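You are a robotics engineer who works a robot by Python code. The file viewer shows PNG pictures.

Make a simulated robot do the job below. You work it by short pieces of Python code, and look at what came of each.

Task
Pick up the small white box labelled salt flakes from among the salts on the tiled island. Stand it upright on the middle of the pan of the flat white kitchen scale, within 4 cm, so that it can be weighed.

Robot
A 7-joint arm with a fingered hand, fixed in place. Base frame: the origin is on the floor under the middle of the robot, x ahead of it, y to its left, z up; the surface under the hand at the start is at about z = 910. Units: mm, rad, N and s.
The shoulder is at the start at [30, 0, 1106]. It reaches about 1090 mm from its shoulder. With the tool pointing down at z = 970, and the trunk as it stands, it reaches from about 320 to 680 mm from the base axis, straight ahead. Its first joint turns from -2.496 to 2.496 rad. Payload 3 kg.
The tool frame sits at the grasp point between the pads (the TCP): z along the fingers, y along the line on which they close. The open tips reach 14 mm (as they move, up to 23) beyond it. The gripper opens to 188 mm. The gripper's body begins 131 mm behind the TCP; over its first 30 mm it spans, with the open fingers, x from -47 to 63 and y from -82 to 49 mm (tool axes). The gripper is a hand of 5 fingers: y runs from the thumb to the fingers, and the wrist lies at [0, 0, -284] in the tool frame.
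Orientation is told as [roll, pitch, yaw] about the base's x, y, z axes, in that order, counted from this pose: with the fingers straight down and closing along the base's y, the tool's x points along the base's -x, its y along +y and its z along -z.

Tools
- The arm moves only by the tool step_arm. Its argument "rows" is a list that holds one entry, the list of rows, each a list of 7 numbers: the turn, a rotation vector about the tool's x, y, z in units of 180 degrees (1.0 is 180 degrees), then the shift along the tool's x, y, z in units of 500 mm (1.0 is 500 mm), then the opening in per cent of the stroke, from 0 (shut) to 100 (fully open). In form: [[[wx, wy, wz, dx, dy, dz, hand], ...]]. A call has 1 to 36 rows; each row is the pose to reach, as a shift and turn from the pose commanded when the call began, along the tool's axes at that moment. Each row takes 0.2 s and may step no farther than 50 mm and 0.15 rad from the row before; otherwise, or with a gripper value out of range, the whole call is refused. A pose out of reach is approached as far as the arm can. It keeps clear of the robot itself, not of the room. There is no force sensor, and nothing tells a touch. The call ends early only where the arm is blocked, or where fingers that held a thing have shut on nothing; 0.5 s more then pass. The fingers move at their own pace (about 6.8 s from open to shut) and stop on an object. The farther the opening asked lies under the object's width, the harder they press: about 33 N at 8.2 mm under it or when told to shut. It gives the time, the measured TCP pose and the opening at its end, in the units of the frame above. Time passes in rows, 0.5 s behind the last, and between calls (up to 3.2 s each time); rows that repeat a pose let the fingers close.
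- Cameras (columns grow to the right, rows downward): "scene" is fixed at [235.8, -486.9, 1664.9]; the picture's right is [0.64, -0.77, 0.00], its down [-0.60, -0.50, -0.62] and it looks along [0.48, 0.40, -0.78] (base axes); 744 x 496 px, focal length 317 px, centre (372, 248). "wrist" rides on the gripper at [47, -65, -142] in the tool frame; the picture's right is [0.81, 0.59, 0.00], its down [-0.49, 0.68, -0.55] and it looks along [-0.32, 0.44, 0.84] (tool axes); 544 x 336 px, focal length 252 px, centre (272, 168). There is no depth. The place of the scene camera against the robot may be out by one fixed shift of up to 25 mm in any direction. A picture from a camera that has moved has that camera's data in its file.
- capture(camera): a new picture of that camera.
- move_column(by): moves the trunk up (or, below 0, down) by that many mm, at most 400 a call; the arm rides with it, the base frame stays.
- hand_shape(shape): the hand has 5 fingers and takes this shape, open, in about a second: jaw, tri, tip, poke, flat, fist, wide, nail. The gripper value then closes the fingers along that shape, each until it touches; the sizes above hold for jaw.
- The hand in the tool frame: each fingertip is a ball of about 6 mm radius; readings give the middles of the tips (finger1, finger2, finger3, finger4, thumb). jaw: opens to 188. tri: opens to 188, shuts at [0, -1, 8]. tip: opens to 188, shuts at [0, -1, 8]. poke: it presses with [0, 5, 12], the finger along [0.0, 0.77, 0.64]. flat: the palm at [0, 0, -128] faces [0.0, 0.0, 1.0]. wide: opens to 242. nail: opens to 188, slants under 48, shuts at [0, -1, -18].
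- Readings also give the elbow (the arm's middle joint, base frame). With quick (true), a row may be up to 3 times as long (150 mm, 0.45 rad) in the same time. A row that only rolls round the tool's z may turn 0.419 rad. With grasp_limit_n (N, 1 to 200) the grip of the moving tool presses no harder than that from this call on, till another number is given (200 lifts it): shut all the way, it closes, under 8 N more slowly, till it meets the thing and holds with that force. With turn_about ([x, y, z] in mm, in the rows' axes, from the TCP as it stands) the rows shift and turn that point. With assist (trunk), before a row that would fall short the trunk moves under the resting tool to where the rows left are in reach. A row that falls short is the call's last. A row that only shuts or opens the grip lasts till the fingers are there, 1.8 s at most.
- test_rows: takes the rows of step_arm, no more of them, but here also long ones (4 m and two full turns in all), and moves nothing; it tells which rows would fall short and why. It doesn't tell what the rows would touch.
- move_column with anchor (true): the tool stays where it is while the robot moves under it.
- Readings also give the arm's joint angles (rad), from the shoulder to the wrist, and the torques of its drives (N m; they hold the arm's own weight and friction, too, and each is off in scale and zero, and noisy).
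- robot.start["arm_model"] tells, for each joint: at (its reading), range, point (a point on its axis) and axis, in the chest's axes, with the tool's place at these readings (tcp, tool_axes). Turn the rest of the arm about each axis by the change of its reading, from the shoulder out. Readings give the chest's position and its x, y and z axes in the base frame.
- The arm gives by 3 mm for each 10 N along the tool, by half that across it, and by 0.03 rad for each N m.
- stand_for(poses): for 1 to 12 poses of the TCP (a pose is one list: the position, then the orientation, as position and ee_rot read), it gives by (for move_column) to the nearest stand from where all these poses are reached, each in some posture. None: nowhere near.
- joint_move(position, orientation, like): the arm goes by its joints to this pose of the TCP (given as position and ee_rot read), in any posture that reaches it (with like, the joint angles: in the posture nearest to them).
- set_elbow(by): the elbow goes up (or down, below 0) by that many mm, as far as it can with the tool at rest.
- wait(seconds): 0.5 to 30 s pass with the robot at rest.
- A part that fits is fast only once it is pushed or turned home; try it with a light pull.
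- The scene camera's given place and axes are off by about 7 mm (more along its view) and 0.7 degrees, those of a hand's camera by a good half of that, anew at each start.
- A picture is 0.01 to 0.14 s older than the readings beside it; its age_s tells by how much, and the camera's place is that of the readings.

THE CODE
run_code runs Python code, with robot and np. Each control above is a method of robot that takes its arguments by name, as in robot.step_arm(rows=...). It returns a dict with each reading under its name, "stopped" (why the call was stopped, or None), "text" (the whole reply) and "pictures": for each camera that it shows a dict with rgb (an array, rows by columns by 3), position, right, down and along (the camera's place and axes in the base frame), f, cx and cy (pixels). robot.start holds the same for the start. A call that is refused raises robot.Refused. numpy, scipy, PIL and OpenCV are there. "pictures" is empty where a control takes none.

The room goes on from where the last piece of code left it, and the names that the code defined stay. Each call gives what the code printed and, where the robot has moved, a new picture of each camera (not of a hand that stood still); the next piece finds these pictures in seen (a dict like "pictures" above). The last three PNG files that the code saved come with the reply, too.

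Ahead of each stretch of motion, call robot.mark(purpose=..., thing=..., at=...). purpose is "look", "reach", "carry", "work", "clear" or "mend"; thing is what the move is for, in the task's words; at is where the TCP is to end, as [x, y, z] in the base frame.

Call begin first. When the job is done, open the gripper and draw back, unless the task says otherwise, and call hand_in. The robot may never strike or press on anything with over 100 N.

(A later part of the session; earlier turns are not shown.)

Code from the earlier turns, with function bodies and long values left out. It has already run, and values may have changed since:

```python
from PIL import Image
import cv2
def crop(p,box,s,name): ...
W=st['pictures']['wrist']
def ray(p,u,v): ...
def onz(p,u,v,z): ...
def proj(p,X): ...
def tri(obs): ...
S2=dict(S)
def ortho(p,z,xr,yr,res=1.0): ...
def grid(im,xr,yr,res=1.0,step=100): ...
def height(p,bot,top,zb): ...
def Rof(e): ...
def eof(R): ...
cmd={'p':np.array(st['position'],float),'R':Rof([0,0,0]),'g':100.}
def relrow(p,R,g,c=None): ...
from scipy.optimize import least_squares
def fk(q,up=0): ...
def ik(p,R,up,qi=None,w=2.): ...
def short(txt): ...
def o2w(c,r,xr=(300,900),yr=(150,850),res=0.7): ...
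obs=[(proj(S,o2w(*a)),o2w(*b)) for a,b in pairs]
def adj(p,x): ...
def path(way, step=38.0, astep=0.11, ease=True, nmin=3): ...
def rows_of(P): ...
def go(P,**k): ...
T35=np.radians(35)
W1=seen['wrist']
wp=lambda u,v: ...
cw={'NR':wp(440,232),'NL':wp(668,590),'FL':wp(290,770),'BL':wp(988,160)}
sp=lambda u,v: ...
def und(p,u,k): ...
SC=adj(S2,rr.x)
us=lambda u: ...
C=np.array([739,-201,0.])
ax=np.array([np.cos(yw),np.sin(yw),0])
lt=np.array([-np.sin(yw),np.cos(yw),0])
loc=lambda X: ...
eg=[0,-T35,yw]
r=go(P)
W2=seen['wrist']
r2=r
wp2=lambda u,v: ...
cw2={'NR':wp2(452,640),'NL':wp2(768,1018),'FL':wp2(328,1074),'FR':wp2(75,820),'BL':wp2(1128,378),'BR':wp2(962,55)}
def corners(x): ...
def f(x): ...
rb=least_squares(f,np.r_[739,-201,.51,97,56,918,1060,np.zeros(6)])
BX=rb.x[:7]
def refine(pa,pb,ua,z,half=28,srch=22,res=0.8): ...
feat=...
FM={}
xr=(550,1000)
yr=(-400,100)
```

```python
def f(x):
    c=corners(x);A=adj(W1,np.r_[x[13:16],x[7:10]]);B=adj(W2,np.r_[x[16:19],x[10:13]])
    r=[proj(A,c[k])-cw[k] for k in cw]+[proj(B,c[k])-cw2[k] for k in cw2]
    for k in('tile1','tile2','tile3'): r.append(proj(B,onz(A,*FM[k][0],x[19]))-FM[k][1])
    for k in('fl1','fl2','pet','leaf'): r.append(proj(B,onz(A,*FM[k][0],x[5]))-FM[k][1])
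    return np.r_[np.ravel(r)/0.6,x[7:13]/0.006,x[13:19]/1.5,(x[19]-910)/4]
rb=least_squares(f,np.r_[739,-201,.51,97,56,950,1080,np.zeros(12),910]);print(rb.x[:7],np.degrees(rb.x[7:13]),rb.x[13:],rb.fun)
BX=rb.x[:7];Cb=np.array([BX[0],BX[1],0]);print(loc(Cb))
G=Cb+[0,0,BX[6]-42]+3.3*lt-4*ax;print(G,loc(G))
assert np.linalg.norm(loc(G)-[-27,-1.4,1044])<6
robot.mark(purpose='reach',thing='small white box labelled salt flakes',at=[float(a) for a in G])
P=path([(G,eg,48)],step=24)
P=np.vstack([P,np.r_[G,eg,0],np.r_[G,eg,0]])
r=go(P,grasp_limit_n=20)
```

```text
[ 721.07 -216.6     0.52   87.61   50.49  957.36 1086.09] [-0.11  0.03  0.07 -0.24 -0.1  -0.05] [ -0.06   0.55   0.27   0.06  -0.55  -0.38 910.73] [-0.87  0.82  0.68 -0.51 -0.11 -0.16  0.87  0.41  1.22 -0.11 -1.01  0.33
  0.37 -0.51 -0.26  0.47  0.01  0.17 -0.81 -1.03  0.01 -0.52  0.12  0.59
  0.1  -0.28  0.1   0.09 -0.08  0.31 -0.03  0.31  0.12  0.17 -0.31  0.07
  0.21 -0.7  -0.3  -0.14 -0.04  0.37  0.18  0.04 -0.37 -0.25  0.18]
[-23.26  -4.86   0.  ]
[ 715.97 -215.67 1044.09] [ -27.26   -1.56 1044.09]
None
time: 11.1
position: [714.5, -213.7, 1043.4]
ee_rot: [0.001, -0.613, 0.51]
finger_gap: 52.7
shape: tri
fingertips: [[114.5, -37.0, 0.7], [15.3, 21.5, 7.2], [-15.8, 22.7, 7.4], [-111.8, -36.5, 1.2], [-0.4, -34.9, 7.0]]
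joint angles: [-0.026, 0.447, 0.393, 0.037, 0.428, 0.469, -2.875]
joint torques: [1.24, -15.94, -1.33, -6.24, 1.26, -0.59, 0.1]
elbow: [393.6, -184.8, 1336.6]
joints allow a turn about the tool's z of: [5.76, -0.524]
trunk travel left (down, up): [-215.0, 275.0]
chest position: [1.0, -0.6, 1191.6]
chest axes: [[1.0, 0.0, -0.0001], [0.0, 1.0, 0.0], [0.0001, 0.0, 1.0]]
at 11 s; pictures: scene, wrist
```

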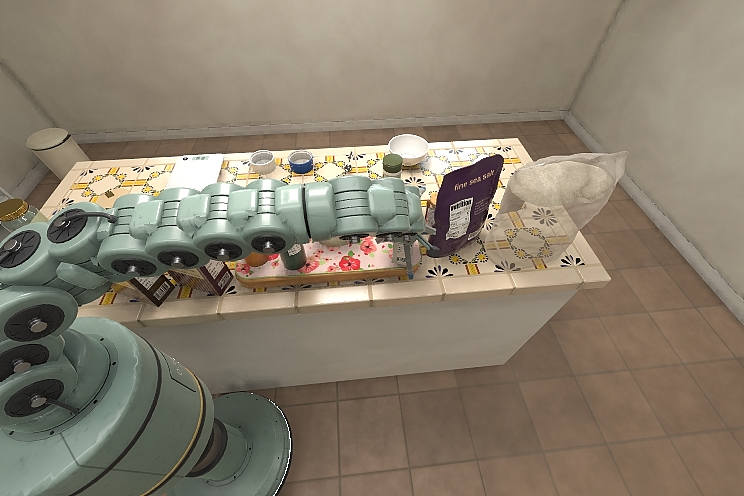

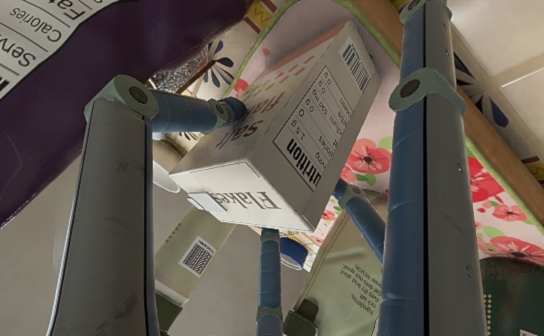

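```python
W3=seen['wrist'];S3=seen['scene'];r3=r
def overlay(p,pts,box,s,name):
    im=np.asarray(Image.fromarray(np.asarray(p['rgb']).astype(np.uint8)).crop(box).resize(((box[2]-box[0])*s,(box[3]-box[1])*s),Image.BICUBIC)).copy()
    for X in pts:
        u=(proj(p,X)-box[:2])*s;cv2.circle(im,(int(u[0]),int(u[1])),4,(0,255,0),1)
    Image.fromarray(im).save(name)
overlay(W3,list(corners(BX).values()),(150,0,400,250),4,'a.png')
crop(W,(235,130,380,260),8,'b.png')
crop(S2,(150,140,240,205),12,'c.png')
print('pouch cap',tri([(W1,291,193),(W2,292,282)]),'shaker',tri([(W1,187,185),(W2,163,268)]))
print('green can',height(SC,us((130+830/5,130+700/5)),us((130+750/5,130+450/5)),957))
print('orange can',height(SC,us((130+640/5,130+682/5)),us((130+530/5,130+428/5)),957))
print('green can top',tri([(W1,402,293),(SC,*us((130+742/5,130+397/5)))]))
print('grinder tops',tri([(W1,385,278),(SC,*us((130+605/5,130+302/5)))]),tri([(W1,355,262),(SC,*us((130+745/5,130+287/5)))]))
```

```text
pouch cap (array([ 675.13,  -90.74, 1124.23]), [np.float64(0.7669032823150433), np.float64(0.7669032823151308)]) shaker (array([ 795.06, -109.13, 1171.16]), [np.float64(3.236210311633501), np.float64(3.236210311633204)])
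green can (array([486.01, -40.84, 957.  ]), array([ 485.3 ,  -40.46, 1149.34]))
orange can (array([429.03,  46.45, 957.  ]), array([ 432.14,   45.33, 1149.16]))
green can top (array([ 520.32,    4.36, 1143.49]), [np.float64(12.107448761051929), np.float64(12.10744876105174)])
grinder tops (array([ 540.35,  162.22, 1085.68]), [np.float64(1.3857978698651987), np.float64(1.3857978698650177)]) (array([ 590.74,  101.21, 1099.78]), [np.float64(4.41862819179474), np.float64(4.41862819179481)])
at 11 s; pictures: a.png, b.png, c.png
```

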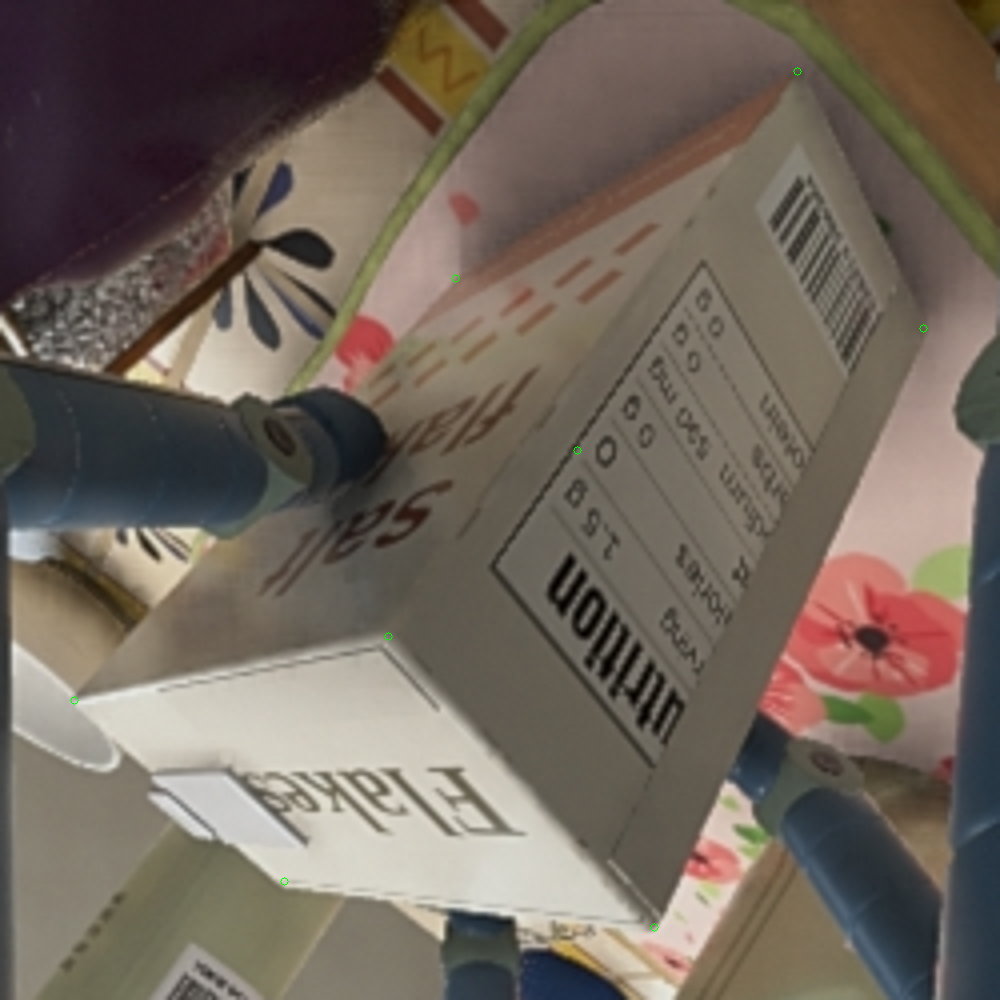

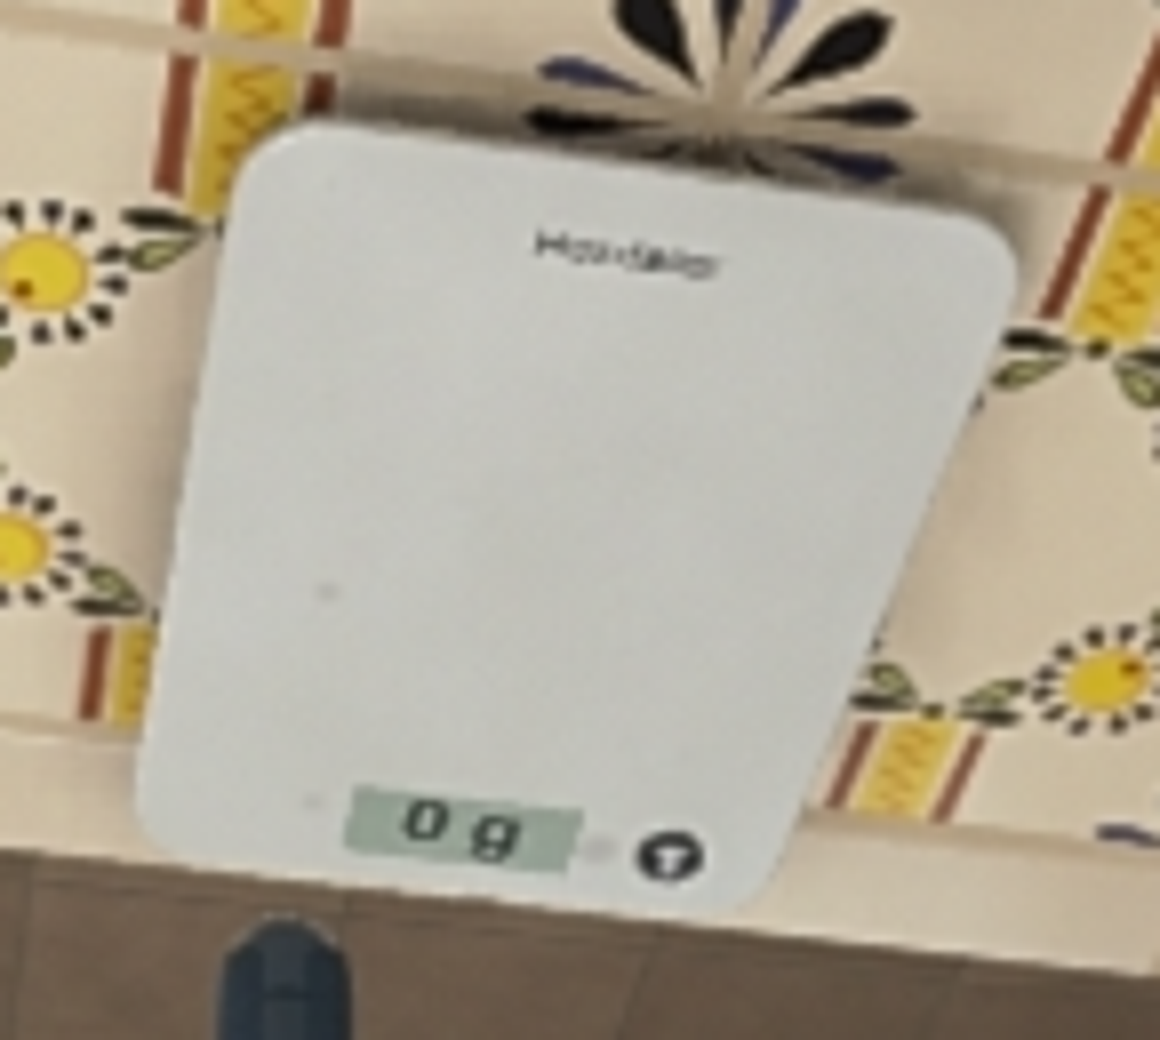

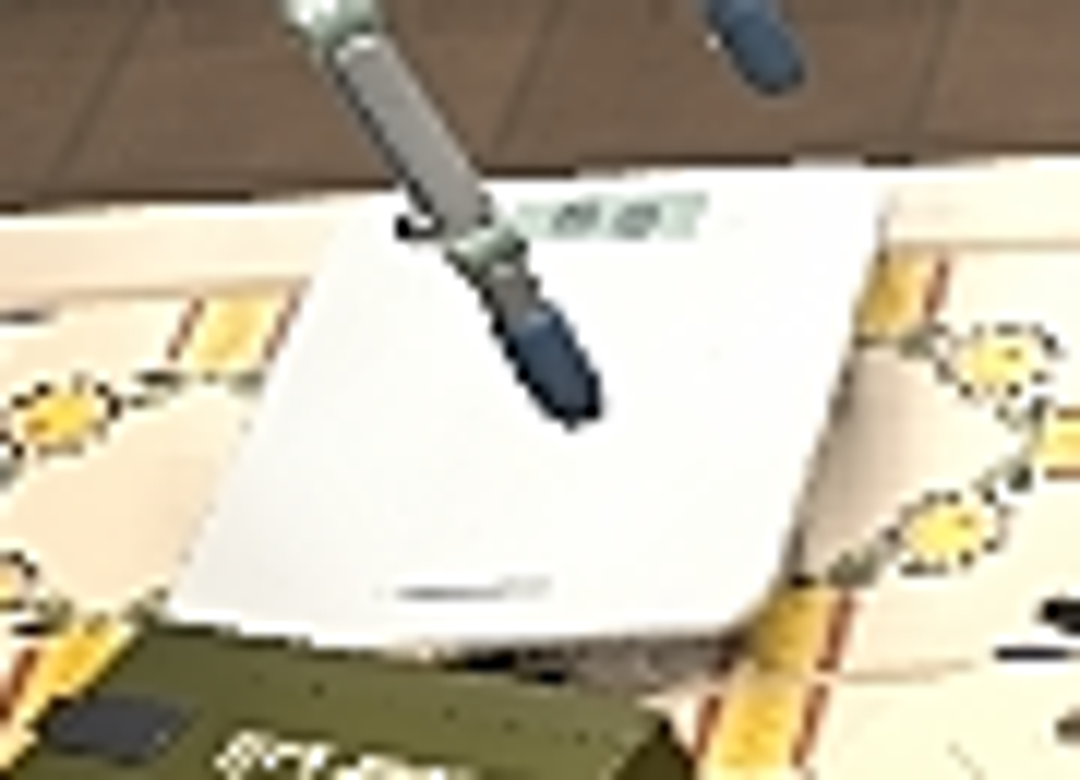

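```python
w0=lambda u,v:(235+u/8,130+v/8)
scw=[w0(245,112),w0(1050,225),w0(745,915),w0(118,850)]
for z in (920,928,936):
    c=np.array([onz(W,*u,z) for u in scw]);print(z,c.mean(0),np.linalg.norm(c-np.roll(c,1,0),axis=1),np.arctan2(*((c[3]+c[2]-c[0]-c[1])[1::-1])))
s0=lambda u,v:us((150+u/12-.5,140+v/12-.5))
print(tri([(W,*w0(628,253)),(SC,*s0(470,590))]),tri([(W,*w0(463,828)),(SC,*s0(608,217))]),[tri([(W,*proj(W,X)),(SC,*us(u))])[0] for u,X in obs[:5]])
Rg=Rof(r3['ee_rot']);pg=np.array(r3['position'])
boxT={k:Rg.T@(v-pg) for k,v in corners(BX).items()};cenT=Rg.T@(np.array([BX[0],BX[1],BX[5]])-pg)
camT={k:Rg.T@np.array(W3[k]) for k in('right','down','along')};camT['position']=Rg.T@(W3['position']-pg)
def cam_at(p,e):
    R=Rof(e);q=dict(W3);q.update({k:R@v for k,v in camT.items()});q['position']=q['position']+p;return q
sf={'logo':w0(628,253),'disp':w0(463,828),'btn':w0(670,855),'spot':w0(328,590)}
ep=[0,-T35,0.78]
for p in ([548,570,1070],[565,550,1085],[580,520,1100]):
    q=cam_at(np.array(p,float),ep);print(p,{k:proj(q,onz(W,*u,928)) for k,u in sf.items()},[proj(q,onz(W,*u,928)) for u in scw])
```

```text
920 [560.48 588.72 920.  ] [224.23 174.4  223.12 172.37] 0.771296699740223
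928 [557.44 582.47 928.  ] [219.41 170.65 218.32 168.66] 0.7712966997402226
936 [554.39 576.22 936.  ] [214.59 166.9  213.52 164.96] 0.7712966997402226
(array([493.87, 523.58, 922.94]), [np.float64(1.0014233477086307), np.float64(1.001423347708584)]) (array([616.49, 644.04, 928.91]), [np.float64(1.3438312459824064), np.float64(1.343831245982513)]) [array([664.88, 514.32, 907.79]), array([605.95, 459.05, 906.83]), array([463.15, 719.09, 905.67]), array([404.25, 664.09, 903.21]), array([690.61, 372.11, 906.73])]
[548, 570, 1070] {'logo': array([437.06,   4.23]), 'disp': array([273.83,  86.28]), 'btn': array([297.25, 120.59]), 'spot': array([296.86,  18.19])} [array([ 433.4 , -178.75]), array([498. ,  91.9]), array([297.02, 137.29]), array([216.88,  30.57])]
[565, 550, 1085] {'logo': array([446.4 ,  29.67]), 'disp': array([289.55,  96.63]), 'btn': array([310.51, 128.23]), 'spot': array([315.41,  37.05])} [array([ 446.53, -119.18]), array([500.82, 106.76]), array([309.4 , 143.53]), array([237.47,  45.32])]
[580, 520, 1100] {'logo': array([444.61,  59.9 ]), 'disp': array([301.11, 110.48]), 'btn': array([319.72, 138.78]), 'spot': array([327.39,  60.69])} [array([444.2 , -55.63]), array([492.89, 125.4 ]), array([318.12, 152.34]), array([254.25,  64.48])]
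at 11 s; pictures: none, as the robot has not moved
```

```python
ep=[0,-T35,0.775]
PL=np.array([556.,581,929])-Rof(ep)@cenT;print(PL)
robot.mark(purpose='carry',thing='small white box labelled salt flakes',at=[float(a) for a in PL])
way1=[(G+[-3,1,60],eg,0),([696,-205,1225],[0,-T35,0.48],0)]
way2=[([680,-100,1268],[0,-T35,0.45],0),([665,100,1270],[0,-T35,0.52],0),([612,390,1195],[0,-T35,0.68],0),([562,555,1115],[0,-T35,0.765],0),(PL+[0,0,50],ep,0)]
tr=robot.test_rows(rows=[rows_of(path(way1+way2+[(PL,ep,0)],step=45,ease=False))])['text'];print(tr)
if tr.startswith('every'):
    r=go(path(way1,step=30))
    W4=seen.get('wrist')
```

```text
[ 548.98  582.26 1015.04]
every row is in reach
fingertips at the last pose, as now bent (base frame): [[508.0, 491.0, 949.0], [527.0, 592.0, 1001.0], [545.0, 611.0, 1019.0], [640.0, 621.0, 1079.0], [576.0, 560.0, 1010.0]]
None
time: 13.4
position: [695.0, -203.6, 1224.8]
ee_rot: [-0.002, -0.609, 0.487]
finger_gap: 52.1
shape: tri
fingertips: [[112.6, -35.9, 2.1], [15.3, 21.5, 7.2], [-15.9, 22.1, 6.9], [-102.6, -33.1, 5.2], [-0.2, -35.6, 7.4]]
joint angles: [0.129, 0.365, 0.26, -0.003, 0.312, 0.572, -2.597]
joint torques: [0.78, -20.71, -2.38, -7.87, 1.61, -1.17, 0.03]
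elbow: [363.1, -184.5, 1444.6]
joints allow a turn about the tool's z of: [5.585, -0.524]
trunk travel left (down, up): [-215.0, 275.0]
chest position: [1.2, -0.8, 1192.0]
chest axes: [[1.0, 0.0, -0.0003], [0.0, 1.0, 0.0002], [0.0003, -0.0002, 1.0]]
at 13 s; pictures: scene, wrist
```

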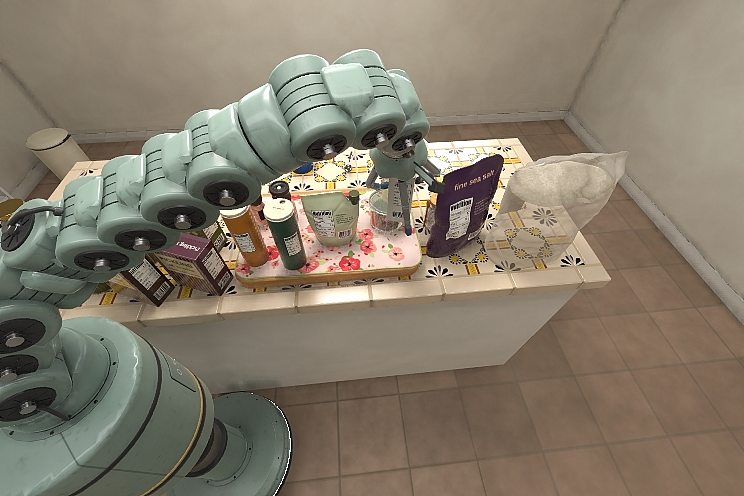

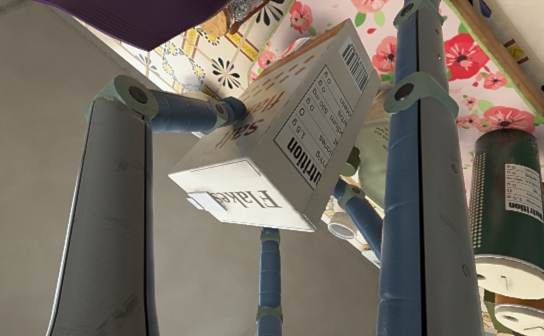

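```python
W4=seen['wrist'];r4=r
P=path(way2,step=38);print(len(P))
tr=robot.test_rows(rows=[rows_of(P)])['text'];print(tr)
if tr.startswith('every'):
    r=go(P)
```

```text
25
every row is in reach
fingertips at the last pose, as now bent (base frame): [[509.0, 493.0, 1000.0], [527.0, 592.0, 1051.0], [545.0, 610.0, 1069.0], [634.0, 620.0, 1120.0], [577.0, 559.0, 1060.0]]
None
time: 19.0
position: [549.6, 583.7, 1067.0]
ee_rot: [0.001, -0.612, 0.771]
finger_gap: 52.1
shape: tri
fingertips: [[112.2, -36.5, 3.2], [15.3, 21.5, 7.2], [-15.9, 22.1, 6.9], [-102.6, -33.1, 5.2], [-0.2, -35.6, 7.4]]
joint angles: [-0.438, 0.389, -0.297, 0.119, 0.08, 0.281, -1.316]
joint torques: [0.92, -20.66, 3.51, -10.01, -0.15, -2.02, 0.01]
elbow: [303.3, 291.6, 1378.8]
joints allow a turn about the tool's z of: [4.538, -1.745]
trunk travel left (down, up): [-215.0, 275.0]
chest position: [1.0, -0.5, 1192.0]
chest axes: [[1.0, 0.0, -0.0001], [0.0, 1.0, 0.0], [0.0001, 0.0, 1.0]]
at 19 s; pictures: scene, wrist
```

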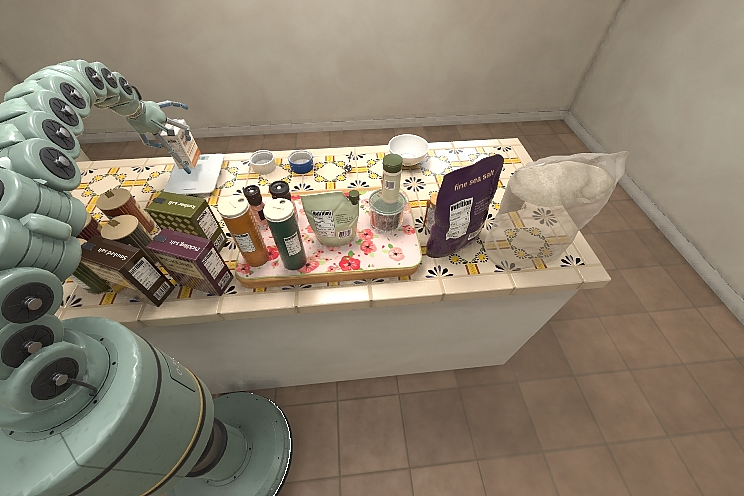

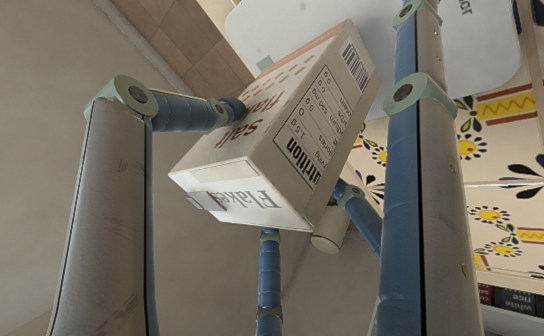

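```python
W5=seen['wrist'];S5=seen['scene'];r5=r
R5=Rof(r5['ee_rot']);p5=np.array(r5['position'])
overlay(W5,[p5+R5@v for v in boxT.values()],(150,0,544,260),3,'a.png')
xr=(380,720);yr=(430,800)
ims=[]
for z in (920,928,936):
    a=ortho(W,z,xr,yr,0.8);b=ortho(W5,z,xr,yr,0.8)
    ims.append(np.vstack([grid(a,xr,yr,0.8,50),grid(b,xr,yr,0.8,50)]))
Image.fromarray(np.hstack(ims)).save('b.png')
crop(S5,(125,90,245,210),8,'c.png')
for k,u,z,h in (('fl',(470,147),910,14),('fl2',(490,215),910,16),('zig',(503,107),910,16),('logo',(465,7),928,7)):
    u2,sc=refine(W5,W,u,z,h,14,0.3)
    X,e_=tri([(W5,*u),(W,*u2)]);print(k,np.array(u),u2,round(sc,2),X,round(e_[0],2))
```

```text
fl [470 147] [391.09 180.88] 0.62 [402.44 641.46 925.13] 1.8
fl2 [490 215] [454.8  193.34] 0.07 [316.7  740.41 917.81] 2.84
zig [503 107] [376.3  163.57] 0.95 [408.62 592.83 923.3 ] 2.03
logo [465   7] [325.95 164.35] 0.73 [478.17 529.38 939.25] 0.9
at 19 s; pictures: a.png, b.png, c.png
```

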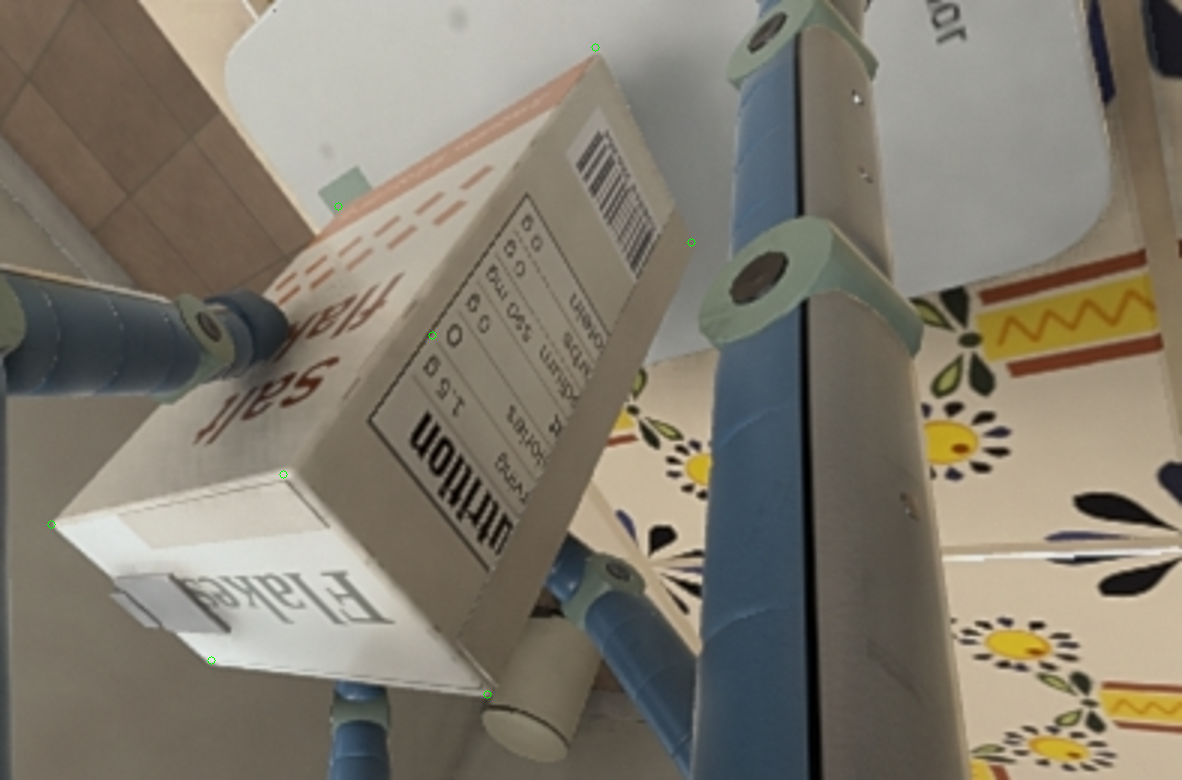

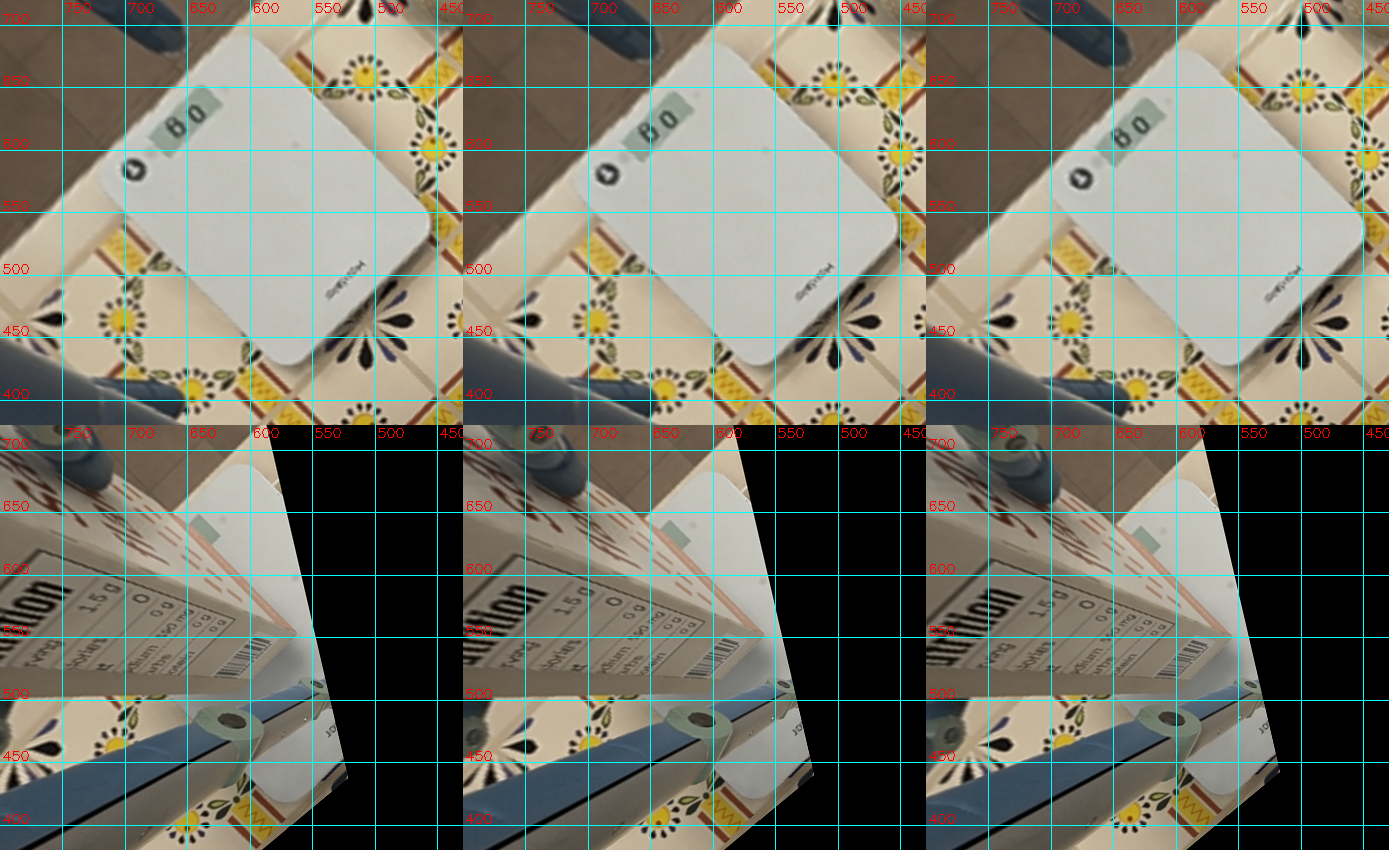

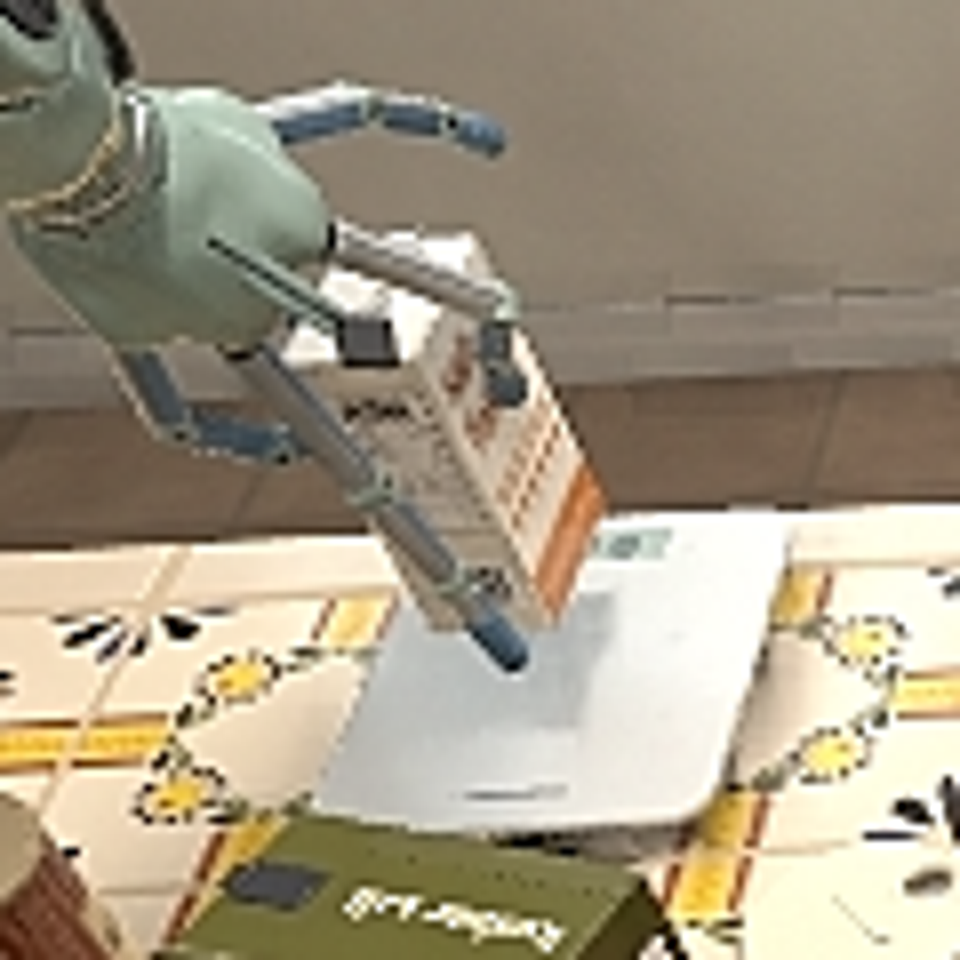

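```python
w5=lambda u,v:(150+u/3,v/3)
Fs=[(w0(328,590),w5(458,18)),(w0(314,802),w5(327,150)),(w0(355,785),w5(356,166)),(w0(341,848),w5(318,190)),(w0(722,265),w5(952,38))]
Ft=[(proj(W,o2w(277,705))+.5,w5(948,442)),(proj(W,o2w(196,621))+.5,w5(703,470)),(w0(1097,348),w5(970,340)),(w0(932,711),w5(633,411))]
for zt_sig in (1,4,20):
    def f(x):
        A=adj(W,x[0:6]);B=adj(W5,x[6:12])
        r=[proj(A,onz(B,*b,x[12]))-a for a,b in Fs]+[proj(A,onz(B,*b,x[13]))-a for a,b in Ft]
        return np.r_[np.ravel(r)/0.4,x[0:3]/2.5,x[6:9]/2.5,x[3:6]/0.007,x[9:12]/0.007,(x[13]-910.7)/zt_sig]
    rs=least_squares(f,np.r_[np.zeros(12),928,910]);print(rs.x[12:],rs.x[[0,1,2,6,7,8]],np.degrees(rs.x[[3,4,5,9,10,11]]),rs.fun)
    A=adj(W,rs.x[:6]);print(np.array([onz(A,*u,rs.x[12]) for u in scw]).mean(0))
print({k:p5+R5@v for k,v in boxT.items()},p5+R5@cenT)
```

```text
[925.89 910.95] [-1.82 -0.9   0.5   1.82  0.9  -2.07] [ 0.07  0.11  0.12 -0.07 -0.23 -0.03] [ 0.16  0.13 -0.29 -0.2   0.7   0.52 -0.23 -0.33 -0.19 -0.18  0.88 -1.92
 -2.23  2.02  0.22  0.21  1.02 -0.23 -0.73 -0.36  0.2   0.73  0.36 -0.83
  0.17  0.28  0.29 -0.17 -0.58 -0.07  0.25]
[555.27 584.39 925.89]
[928.   913.46] [-1.62 -0.47  0.25  1.62  0.47 -1.33] [ 0.1   0.11  0.11 -0.05 -0.21 -0.02] [ 0.17  0.14 -0.25 -0.22  0.73  0.5  -0.18 -0.36 -0.2  -0.19  0.85 -1.88
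 -2.24  2.02  0.17  0.28  1.01 -0.24 -0.65 -0.19  0.1   0.65  0.19 -0.53
  0.25  0.28  0.27 -0.13 -0.53 -0.04  0.69]
[554.71 583.29 928.  ]
[932.11 918.32] [-1.23  0.36 -0.23  1.23 -0.36  0.11] [ 0.16  0.1   0.09 -0.02 -0.17  0.01] [ 0.19  0.15 -0.17 -0.26  0.81  0.46 -0.09 -0.42 -0.22 -0.19  0.78 -1.81
 -2.26  2.    0.07  0.4   1.   -0.24 -0.49  0.14 -0.09  0.49 -0.14  0.05
  0.4   0.26  0.23 -0.05 -0.42  0.02  0.38]
[553.63 581.14 932.11]
{'NR': array([ 543.36,  533.87, 1109.73]), 'NL': array([ 507.84,  569.75, 1109.73]), 'FL': array([ 570.1 ,  631.38, 1109.64]), 'FR': array([ 605.62,  595.5 , 1109.64]), 'BL': array([507.75, 569.66, 981.  ]), 'BR': array([543.27, 533.78, 981.  ]), 'BFR': array([605.53, 595.41, 980.91]), 'BFL': array([570.01, 631.29, 980.91])} [556.64 582.53 980.96]
at 19 s; pictures: none, as the robot has not moved
```

```python
PL=np.array([546.,580.5,1010.5])
robot.mark(purpose='carry',thing='small white box labelled salt flakes',at=[float(a) for a in PL])
p0=cmd['p'].copy()
P=np.array([np.r_[p0[:2]+(PL-p0)[:2]*min(1,s*1.3),p0[2]+(PL-p0)[2]*s,ep,0] for s in (0.18,0.45,0.68,0.83,0.93,1.0)])
r=go(P)
```

```text
None
time: 20.7
position: [546.0, 581.3, 1017.8]
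ee_rot: [0.001, -0.62, 0.772]
finger_gap: 52.5
shape: tri
fingertips: [[112.2, -36.5, 3.2], [15.3, 21.5, 7.2], [-15.9, 22.1, 6.9], [-102.6, -33.1, 5.2], [0.4, -34.8, 6.9]]
joint angles: [-0.436, 0.401, -0.312, 0.148, 0.045, 0.227, -1.276]
joint torques: [1.6, 1.96, 2.01, 12.87, -0.21, 4.55, 0.14]
elbow: [302.9, 298.6, 1352.8]
joints allow a turn about the tool's z of: [4.538, -1.745]
trunk travel left (down, up): [-215.0, 275.0]
chest position: [-0.8, -1.9, 1192.2]
chest axes: [[1.0, 0.0, 0.0005], [0.0, 1.0, 0.0004], [-0.0005, -0.0004, 1.0]]
at 21 s; pictures: scene, wrist
```

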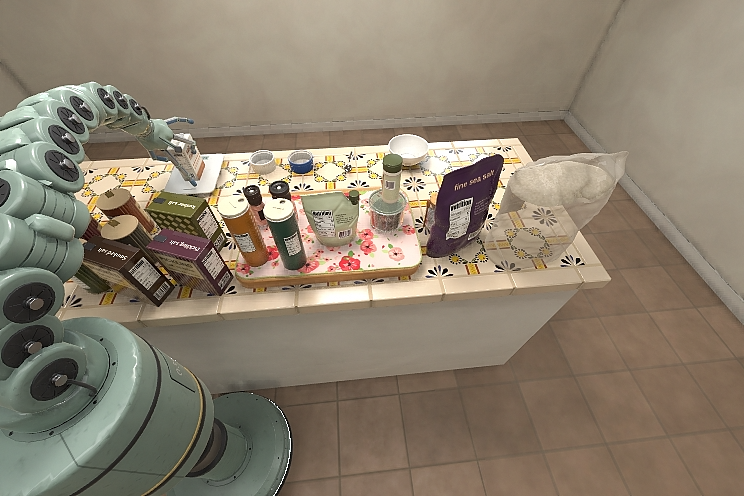

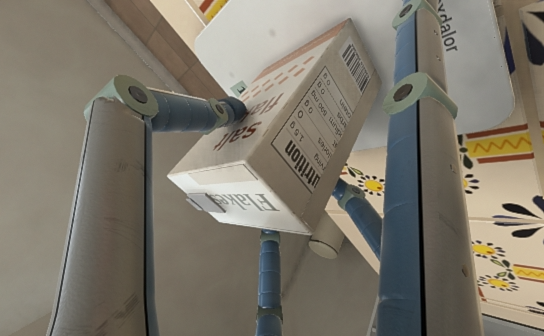

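```python
END=np.array([505.,540,1185])
robot.mark(purpose='clear',thing='small white box labelled salt flakes',at=[float(a) for a in END])
p0=np.array([546.,581,1017.])
sv=dict(cmd);cmd.update(p=p0,g=52.)
P2=path([(p0+[-20,-20,65],ep,52),(END,ep,52)],step=32);cmd.update(sv)
P=np.vstack([np.r_[p0,ep,0],np.r_[p0,ep,52],P2])
tr=robot.test_rows(rows=[rows_of(P)])['text'];print(tr)
if tr.startswith('every'):
    r=go(P)
```

```text
every row is in reach
fingertips at the last pose, as now bent (base frame): [[466.0, 451.0, 1119.0], [483.0, 550.0, 1171.0], [502.0, 568.0, 1189.0], [590.0, 578.0, 1240.0], [532.0, 518.0, 1180.0]]
None
time: 24.3
position: [506.2, 541.7, 1185.1]
ee_rot: [0.002, -0.613, 0.769]
finger_gap: 97.0
shape: tri
fingertips: [[137.3, -44.1, -18.7], [31.9, 43.3, 6.8], [-31.9, 44.3, 6.8], [-138.2, -45.3, -17.7], [-0.8, -55.4, 8.7]]
joint angles: [-0.429, 0.251, -0.307, 0.192, 0.375, 0.305, -1.463]
joint torques: [1.13, -13.06, 4.56, -2.94, -0.09, -0.48, 0.03]
elbow: [238.9, 260.7, 1478.1]
joints allow a turn about the tool's z of: [4.363, -1.745]
trunk travel left (down, up): [-215.0, 275.0]
chest position: [-0.1, 0.4, 1191.9]
chest axes: [[1.0, 0.0, 0.0], [0.0, 1.0, -0.0001], [0.0, 0.0001, 1.0]]
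at 24 s; pictures: scene, wrist
```

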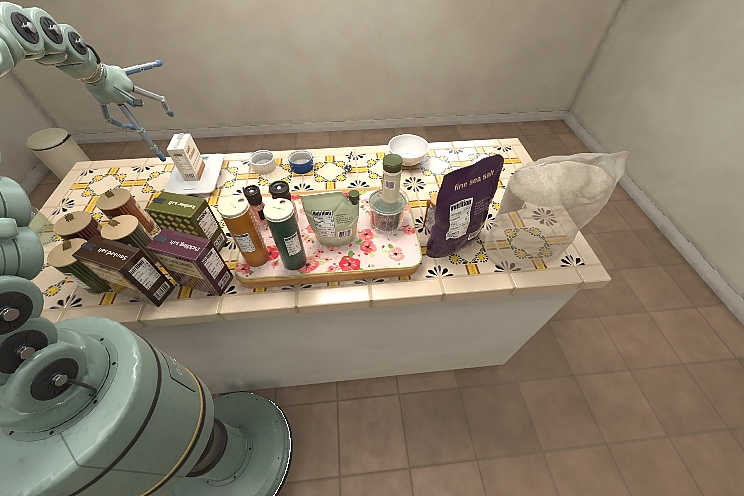

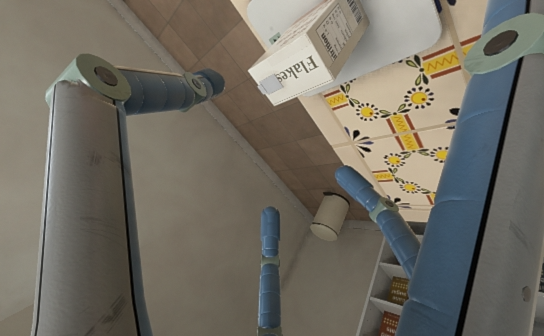

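```python
W6=seen['wrist'];S6=seen['scene']
c=np.array([onz(W6,*u,931+128.7) for u in ((247,70),(273,106),(334,79),(305,34))]);print(c,c.mean(0))
print('pan',np.array([onz(W,*u,931) for u in scw]).mean(0))
overlay(W6,[onz(W,*u,931) for u in scw],(220,0,480,130),5,'a.png')
crop(S6,(140,120,240,210),9,'b.png')
d=np.abs(S6['rgb'].astype(float)-S2['rgb']).max(2);Image.fromarray(np.clip(d*3,0,255).astype(np.uint8)).resize((1116,744)).save('c.png')
```

```text
[[ 602.    590.83 1059.7 ]
 [ 566.54  628.89 1059.7 ]
 [ 503.08  564.35 1059.7 ]
 [ 539.28  530.97 1059.7 ]] [ 552.72  578.76 1059.7 ]
pan [556.3  580.12 931.  ]
at 24 s; pictures: a.png, b.png, c.png
```

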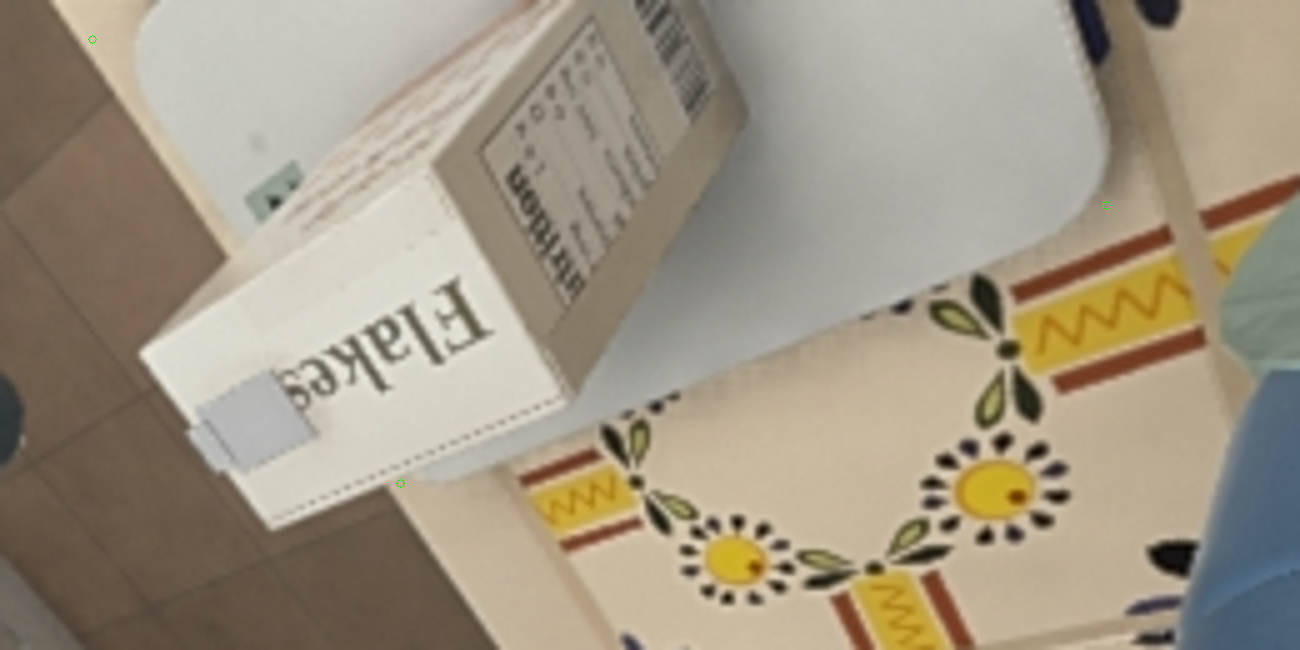

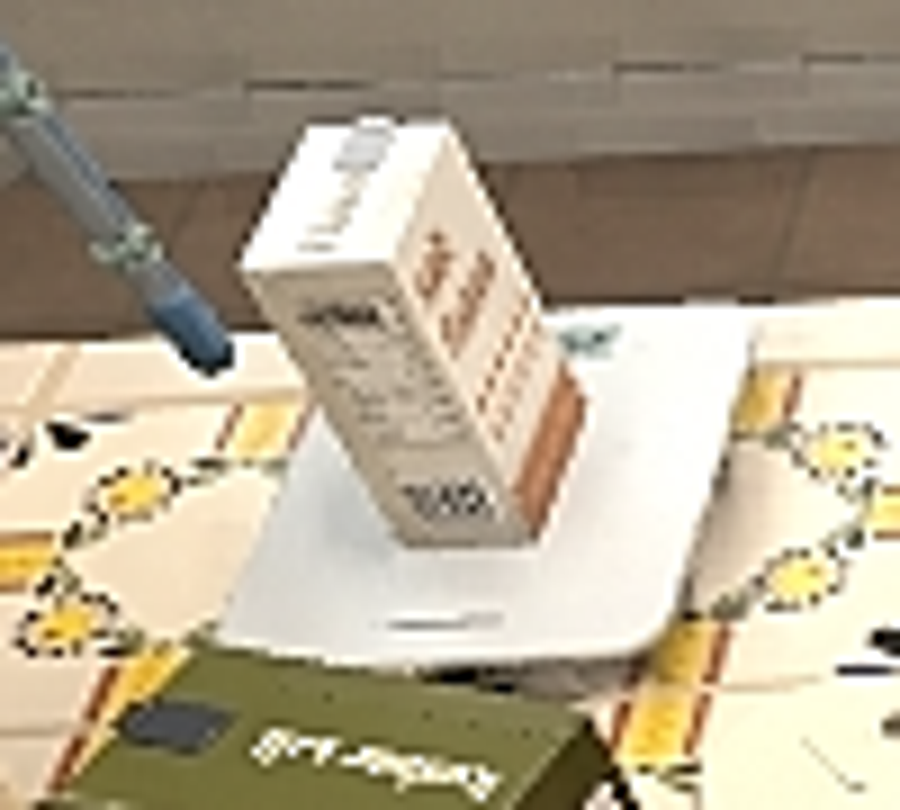

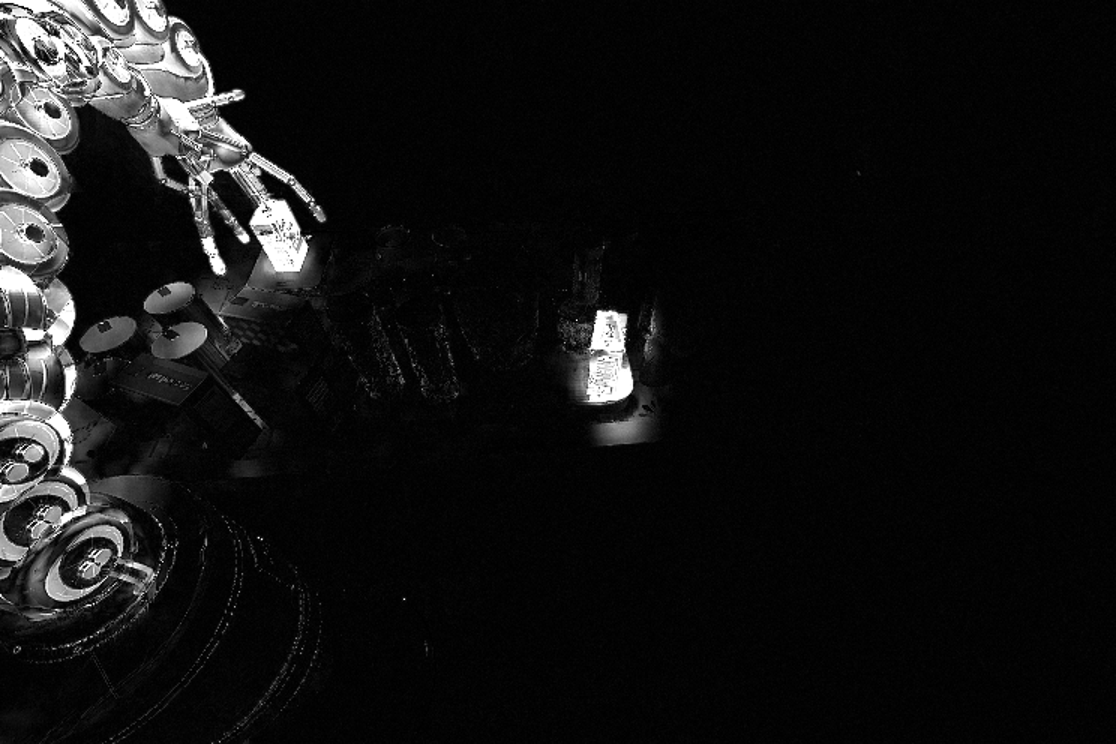

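Request:
hand_in()

```text
Handed in.
```

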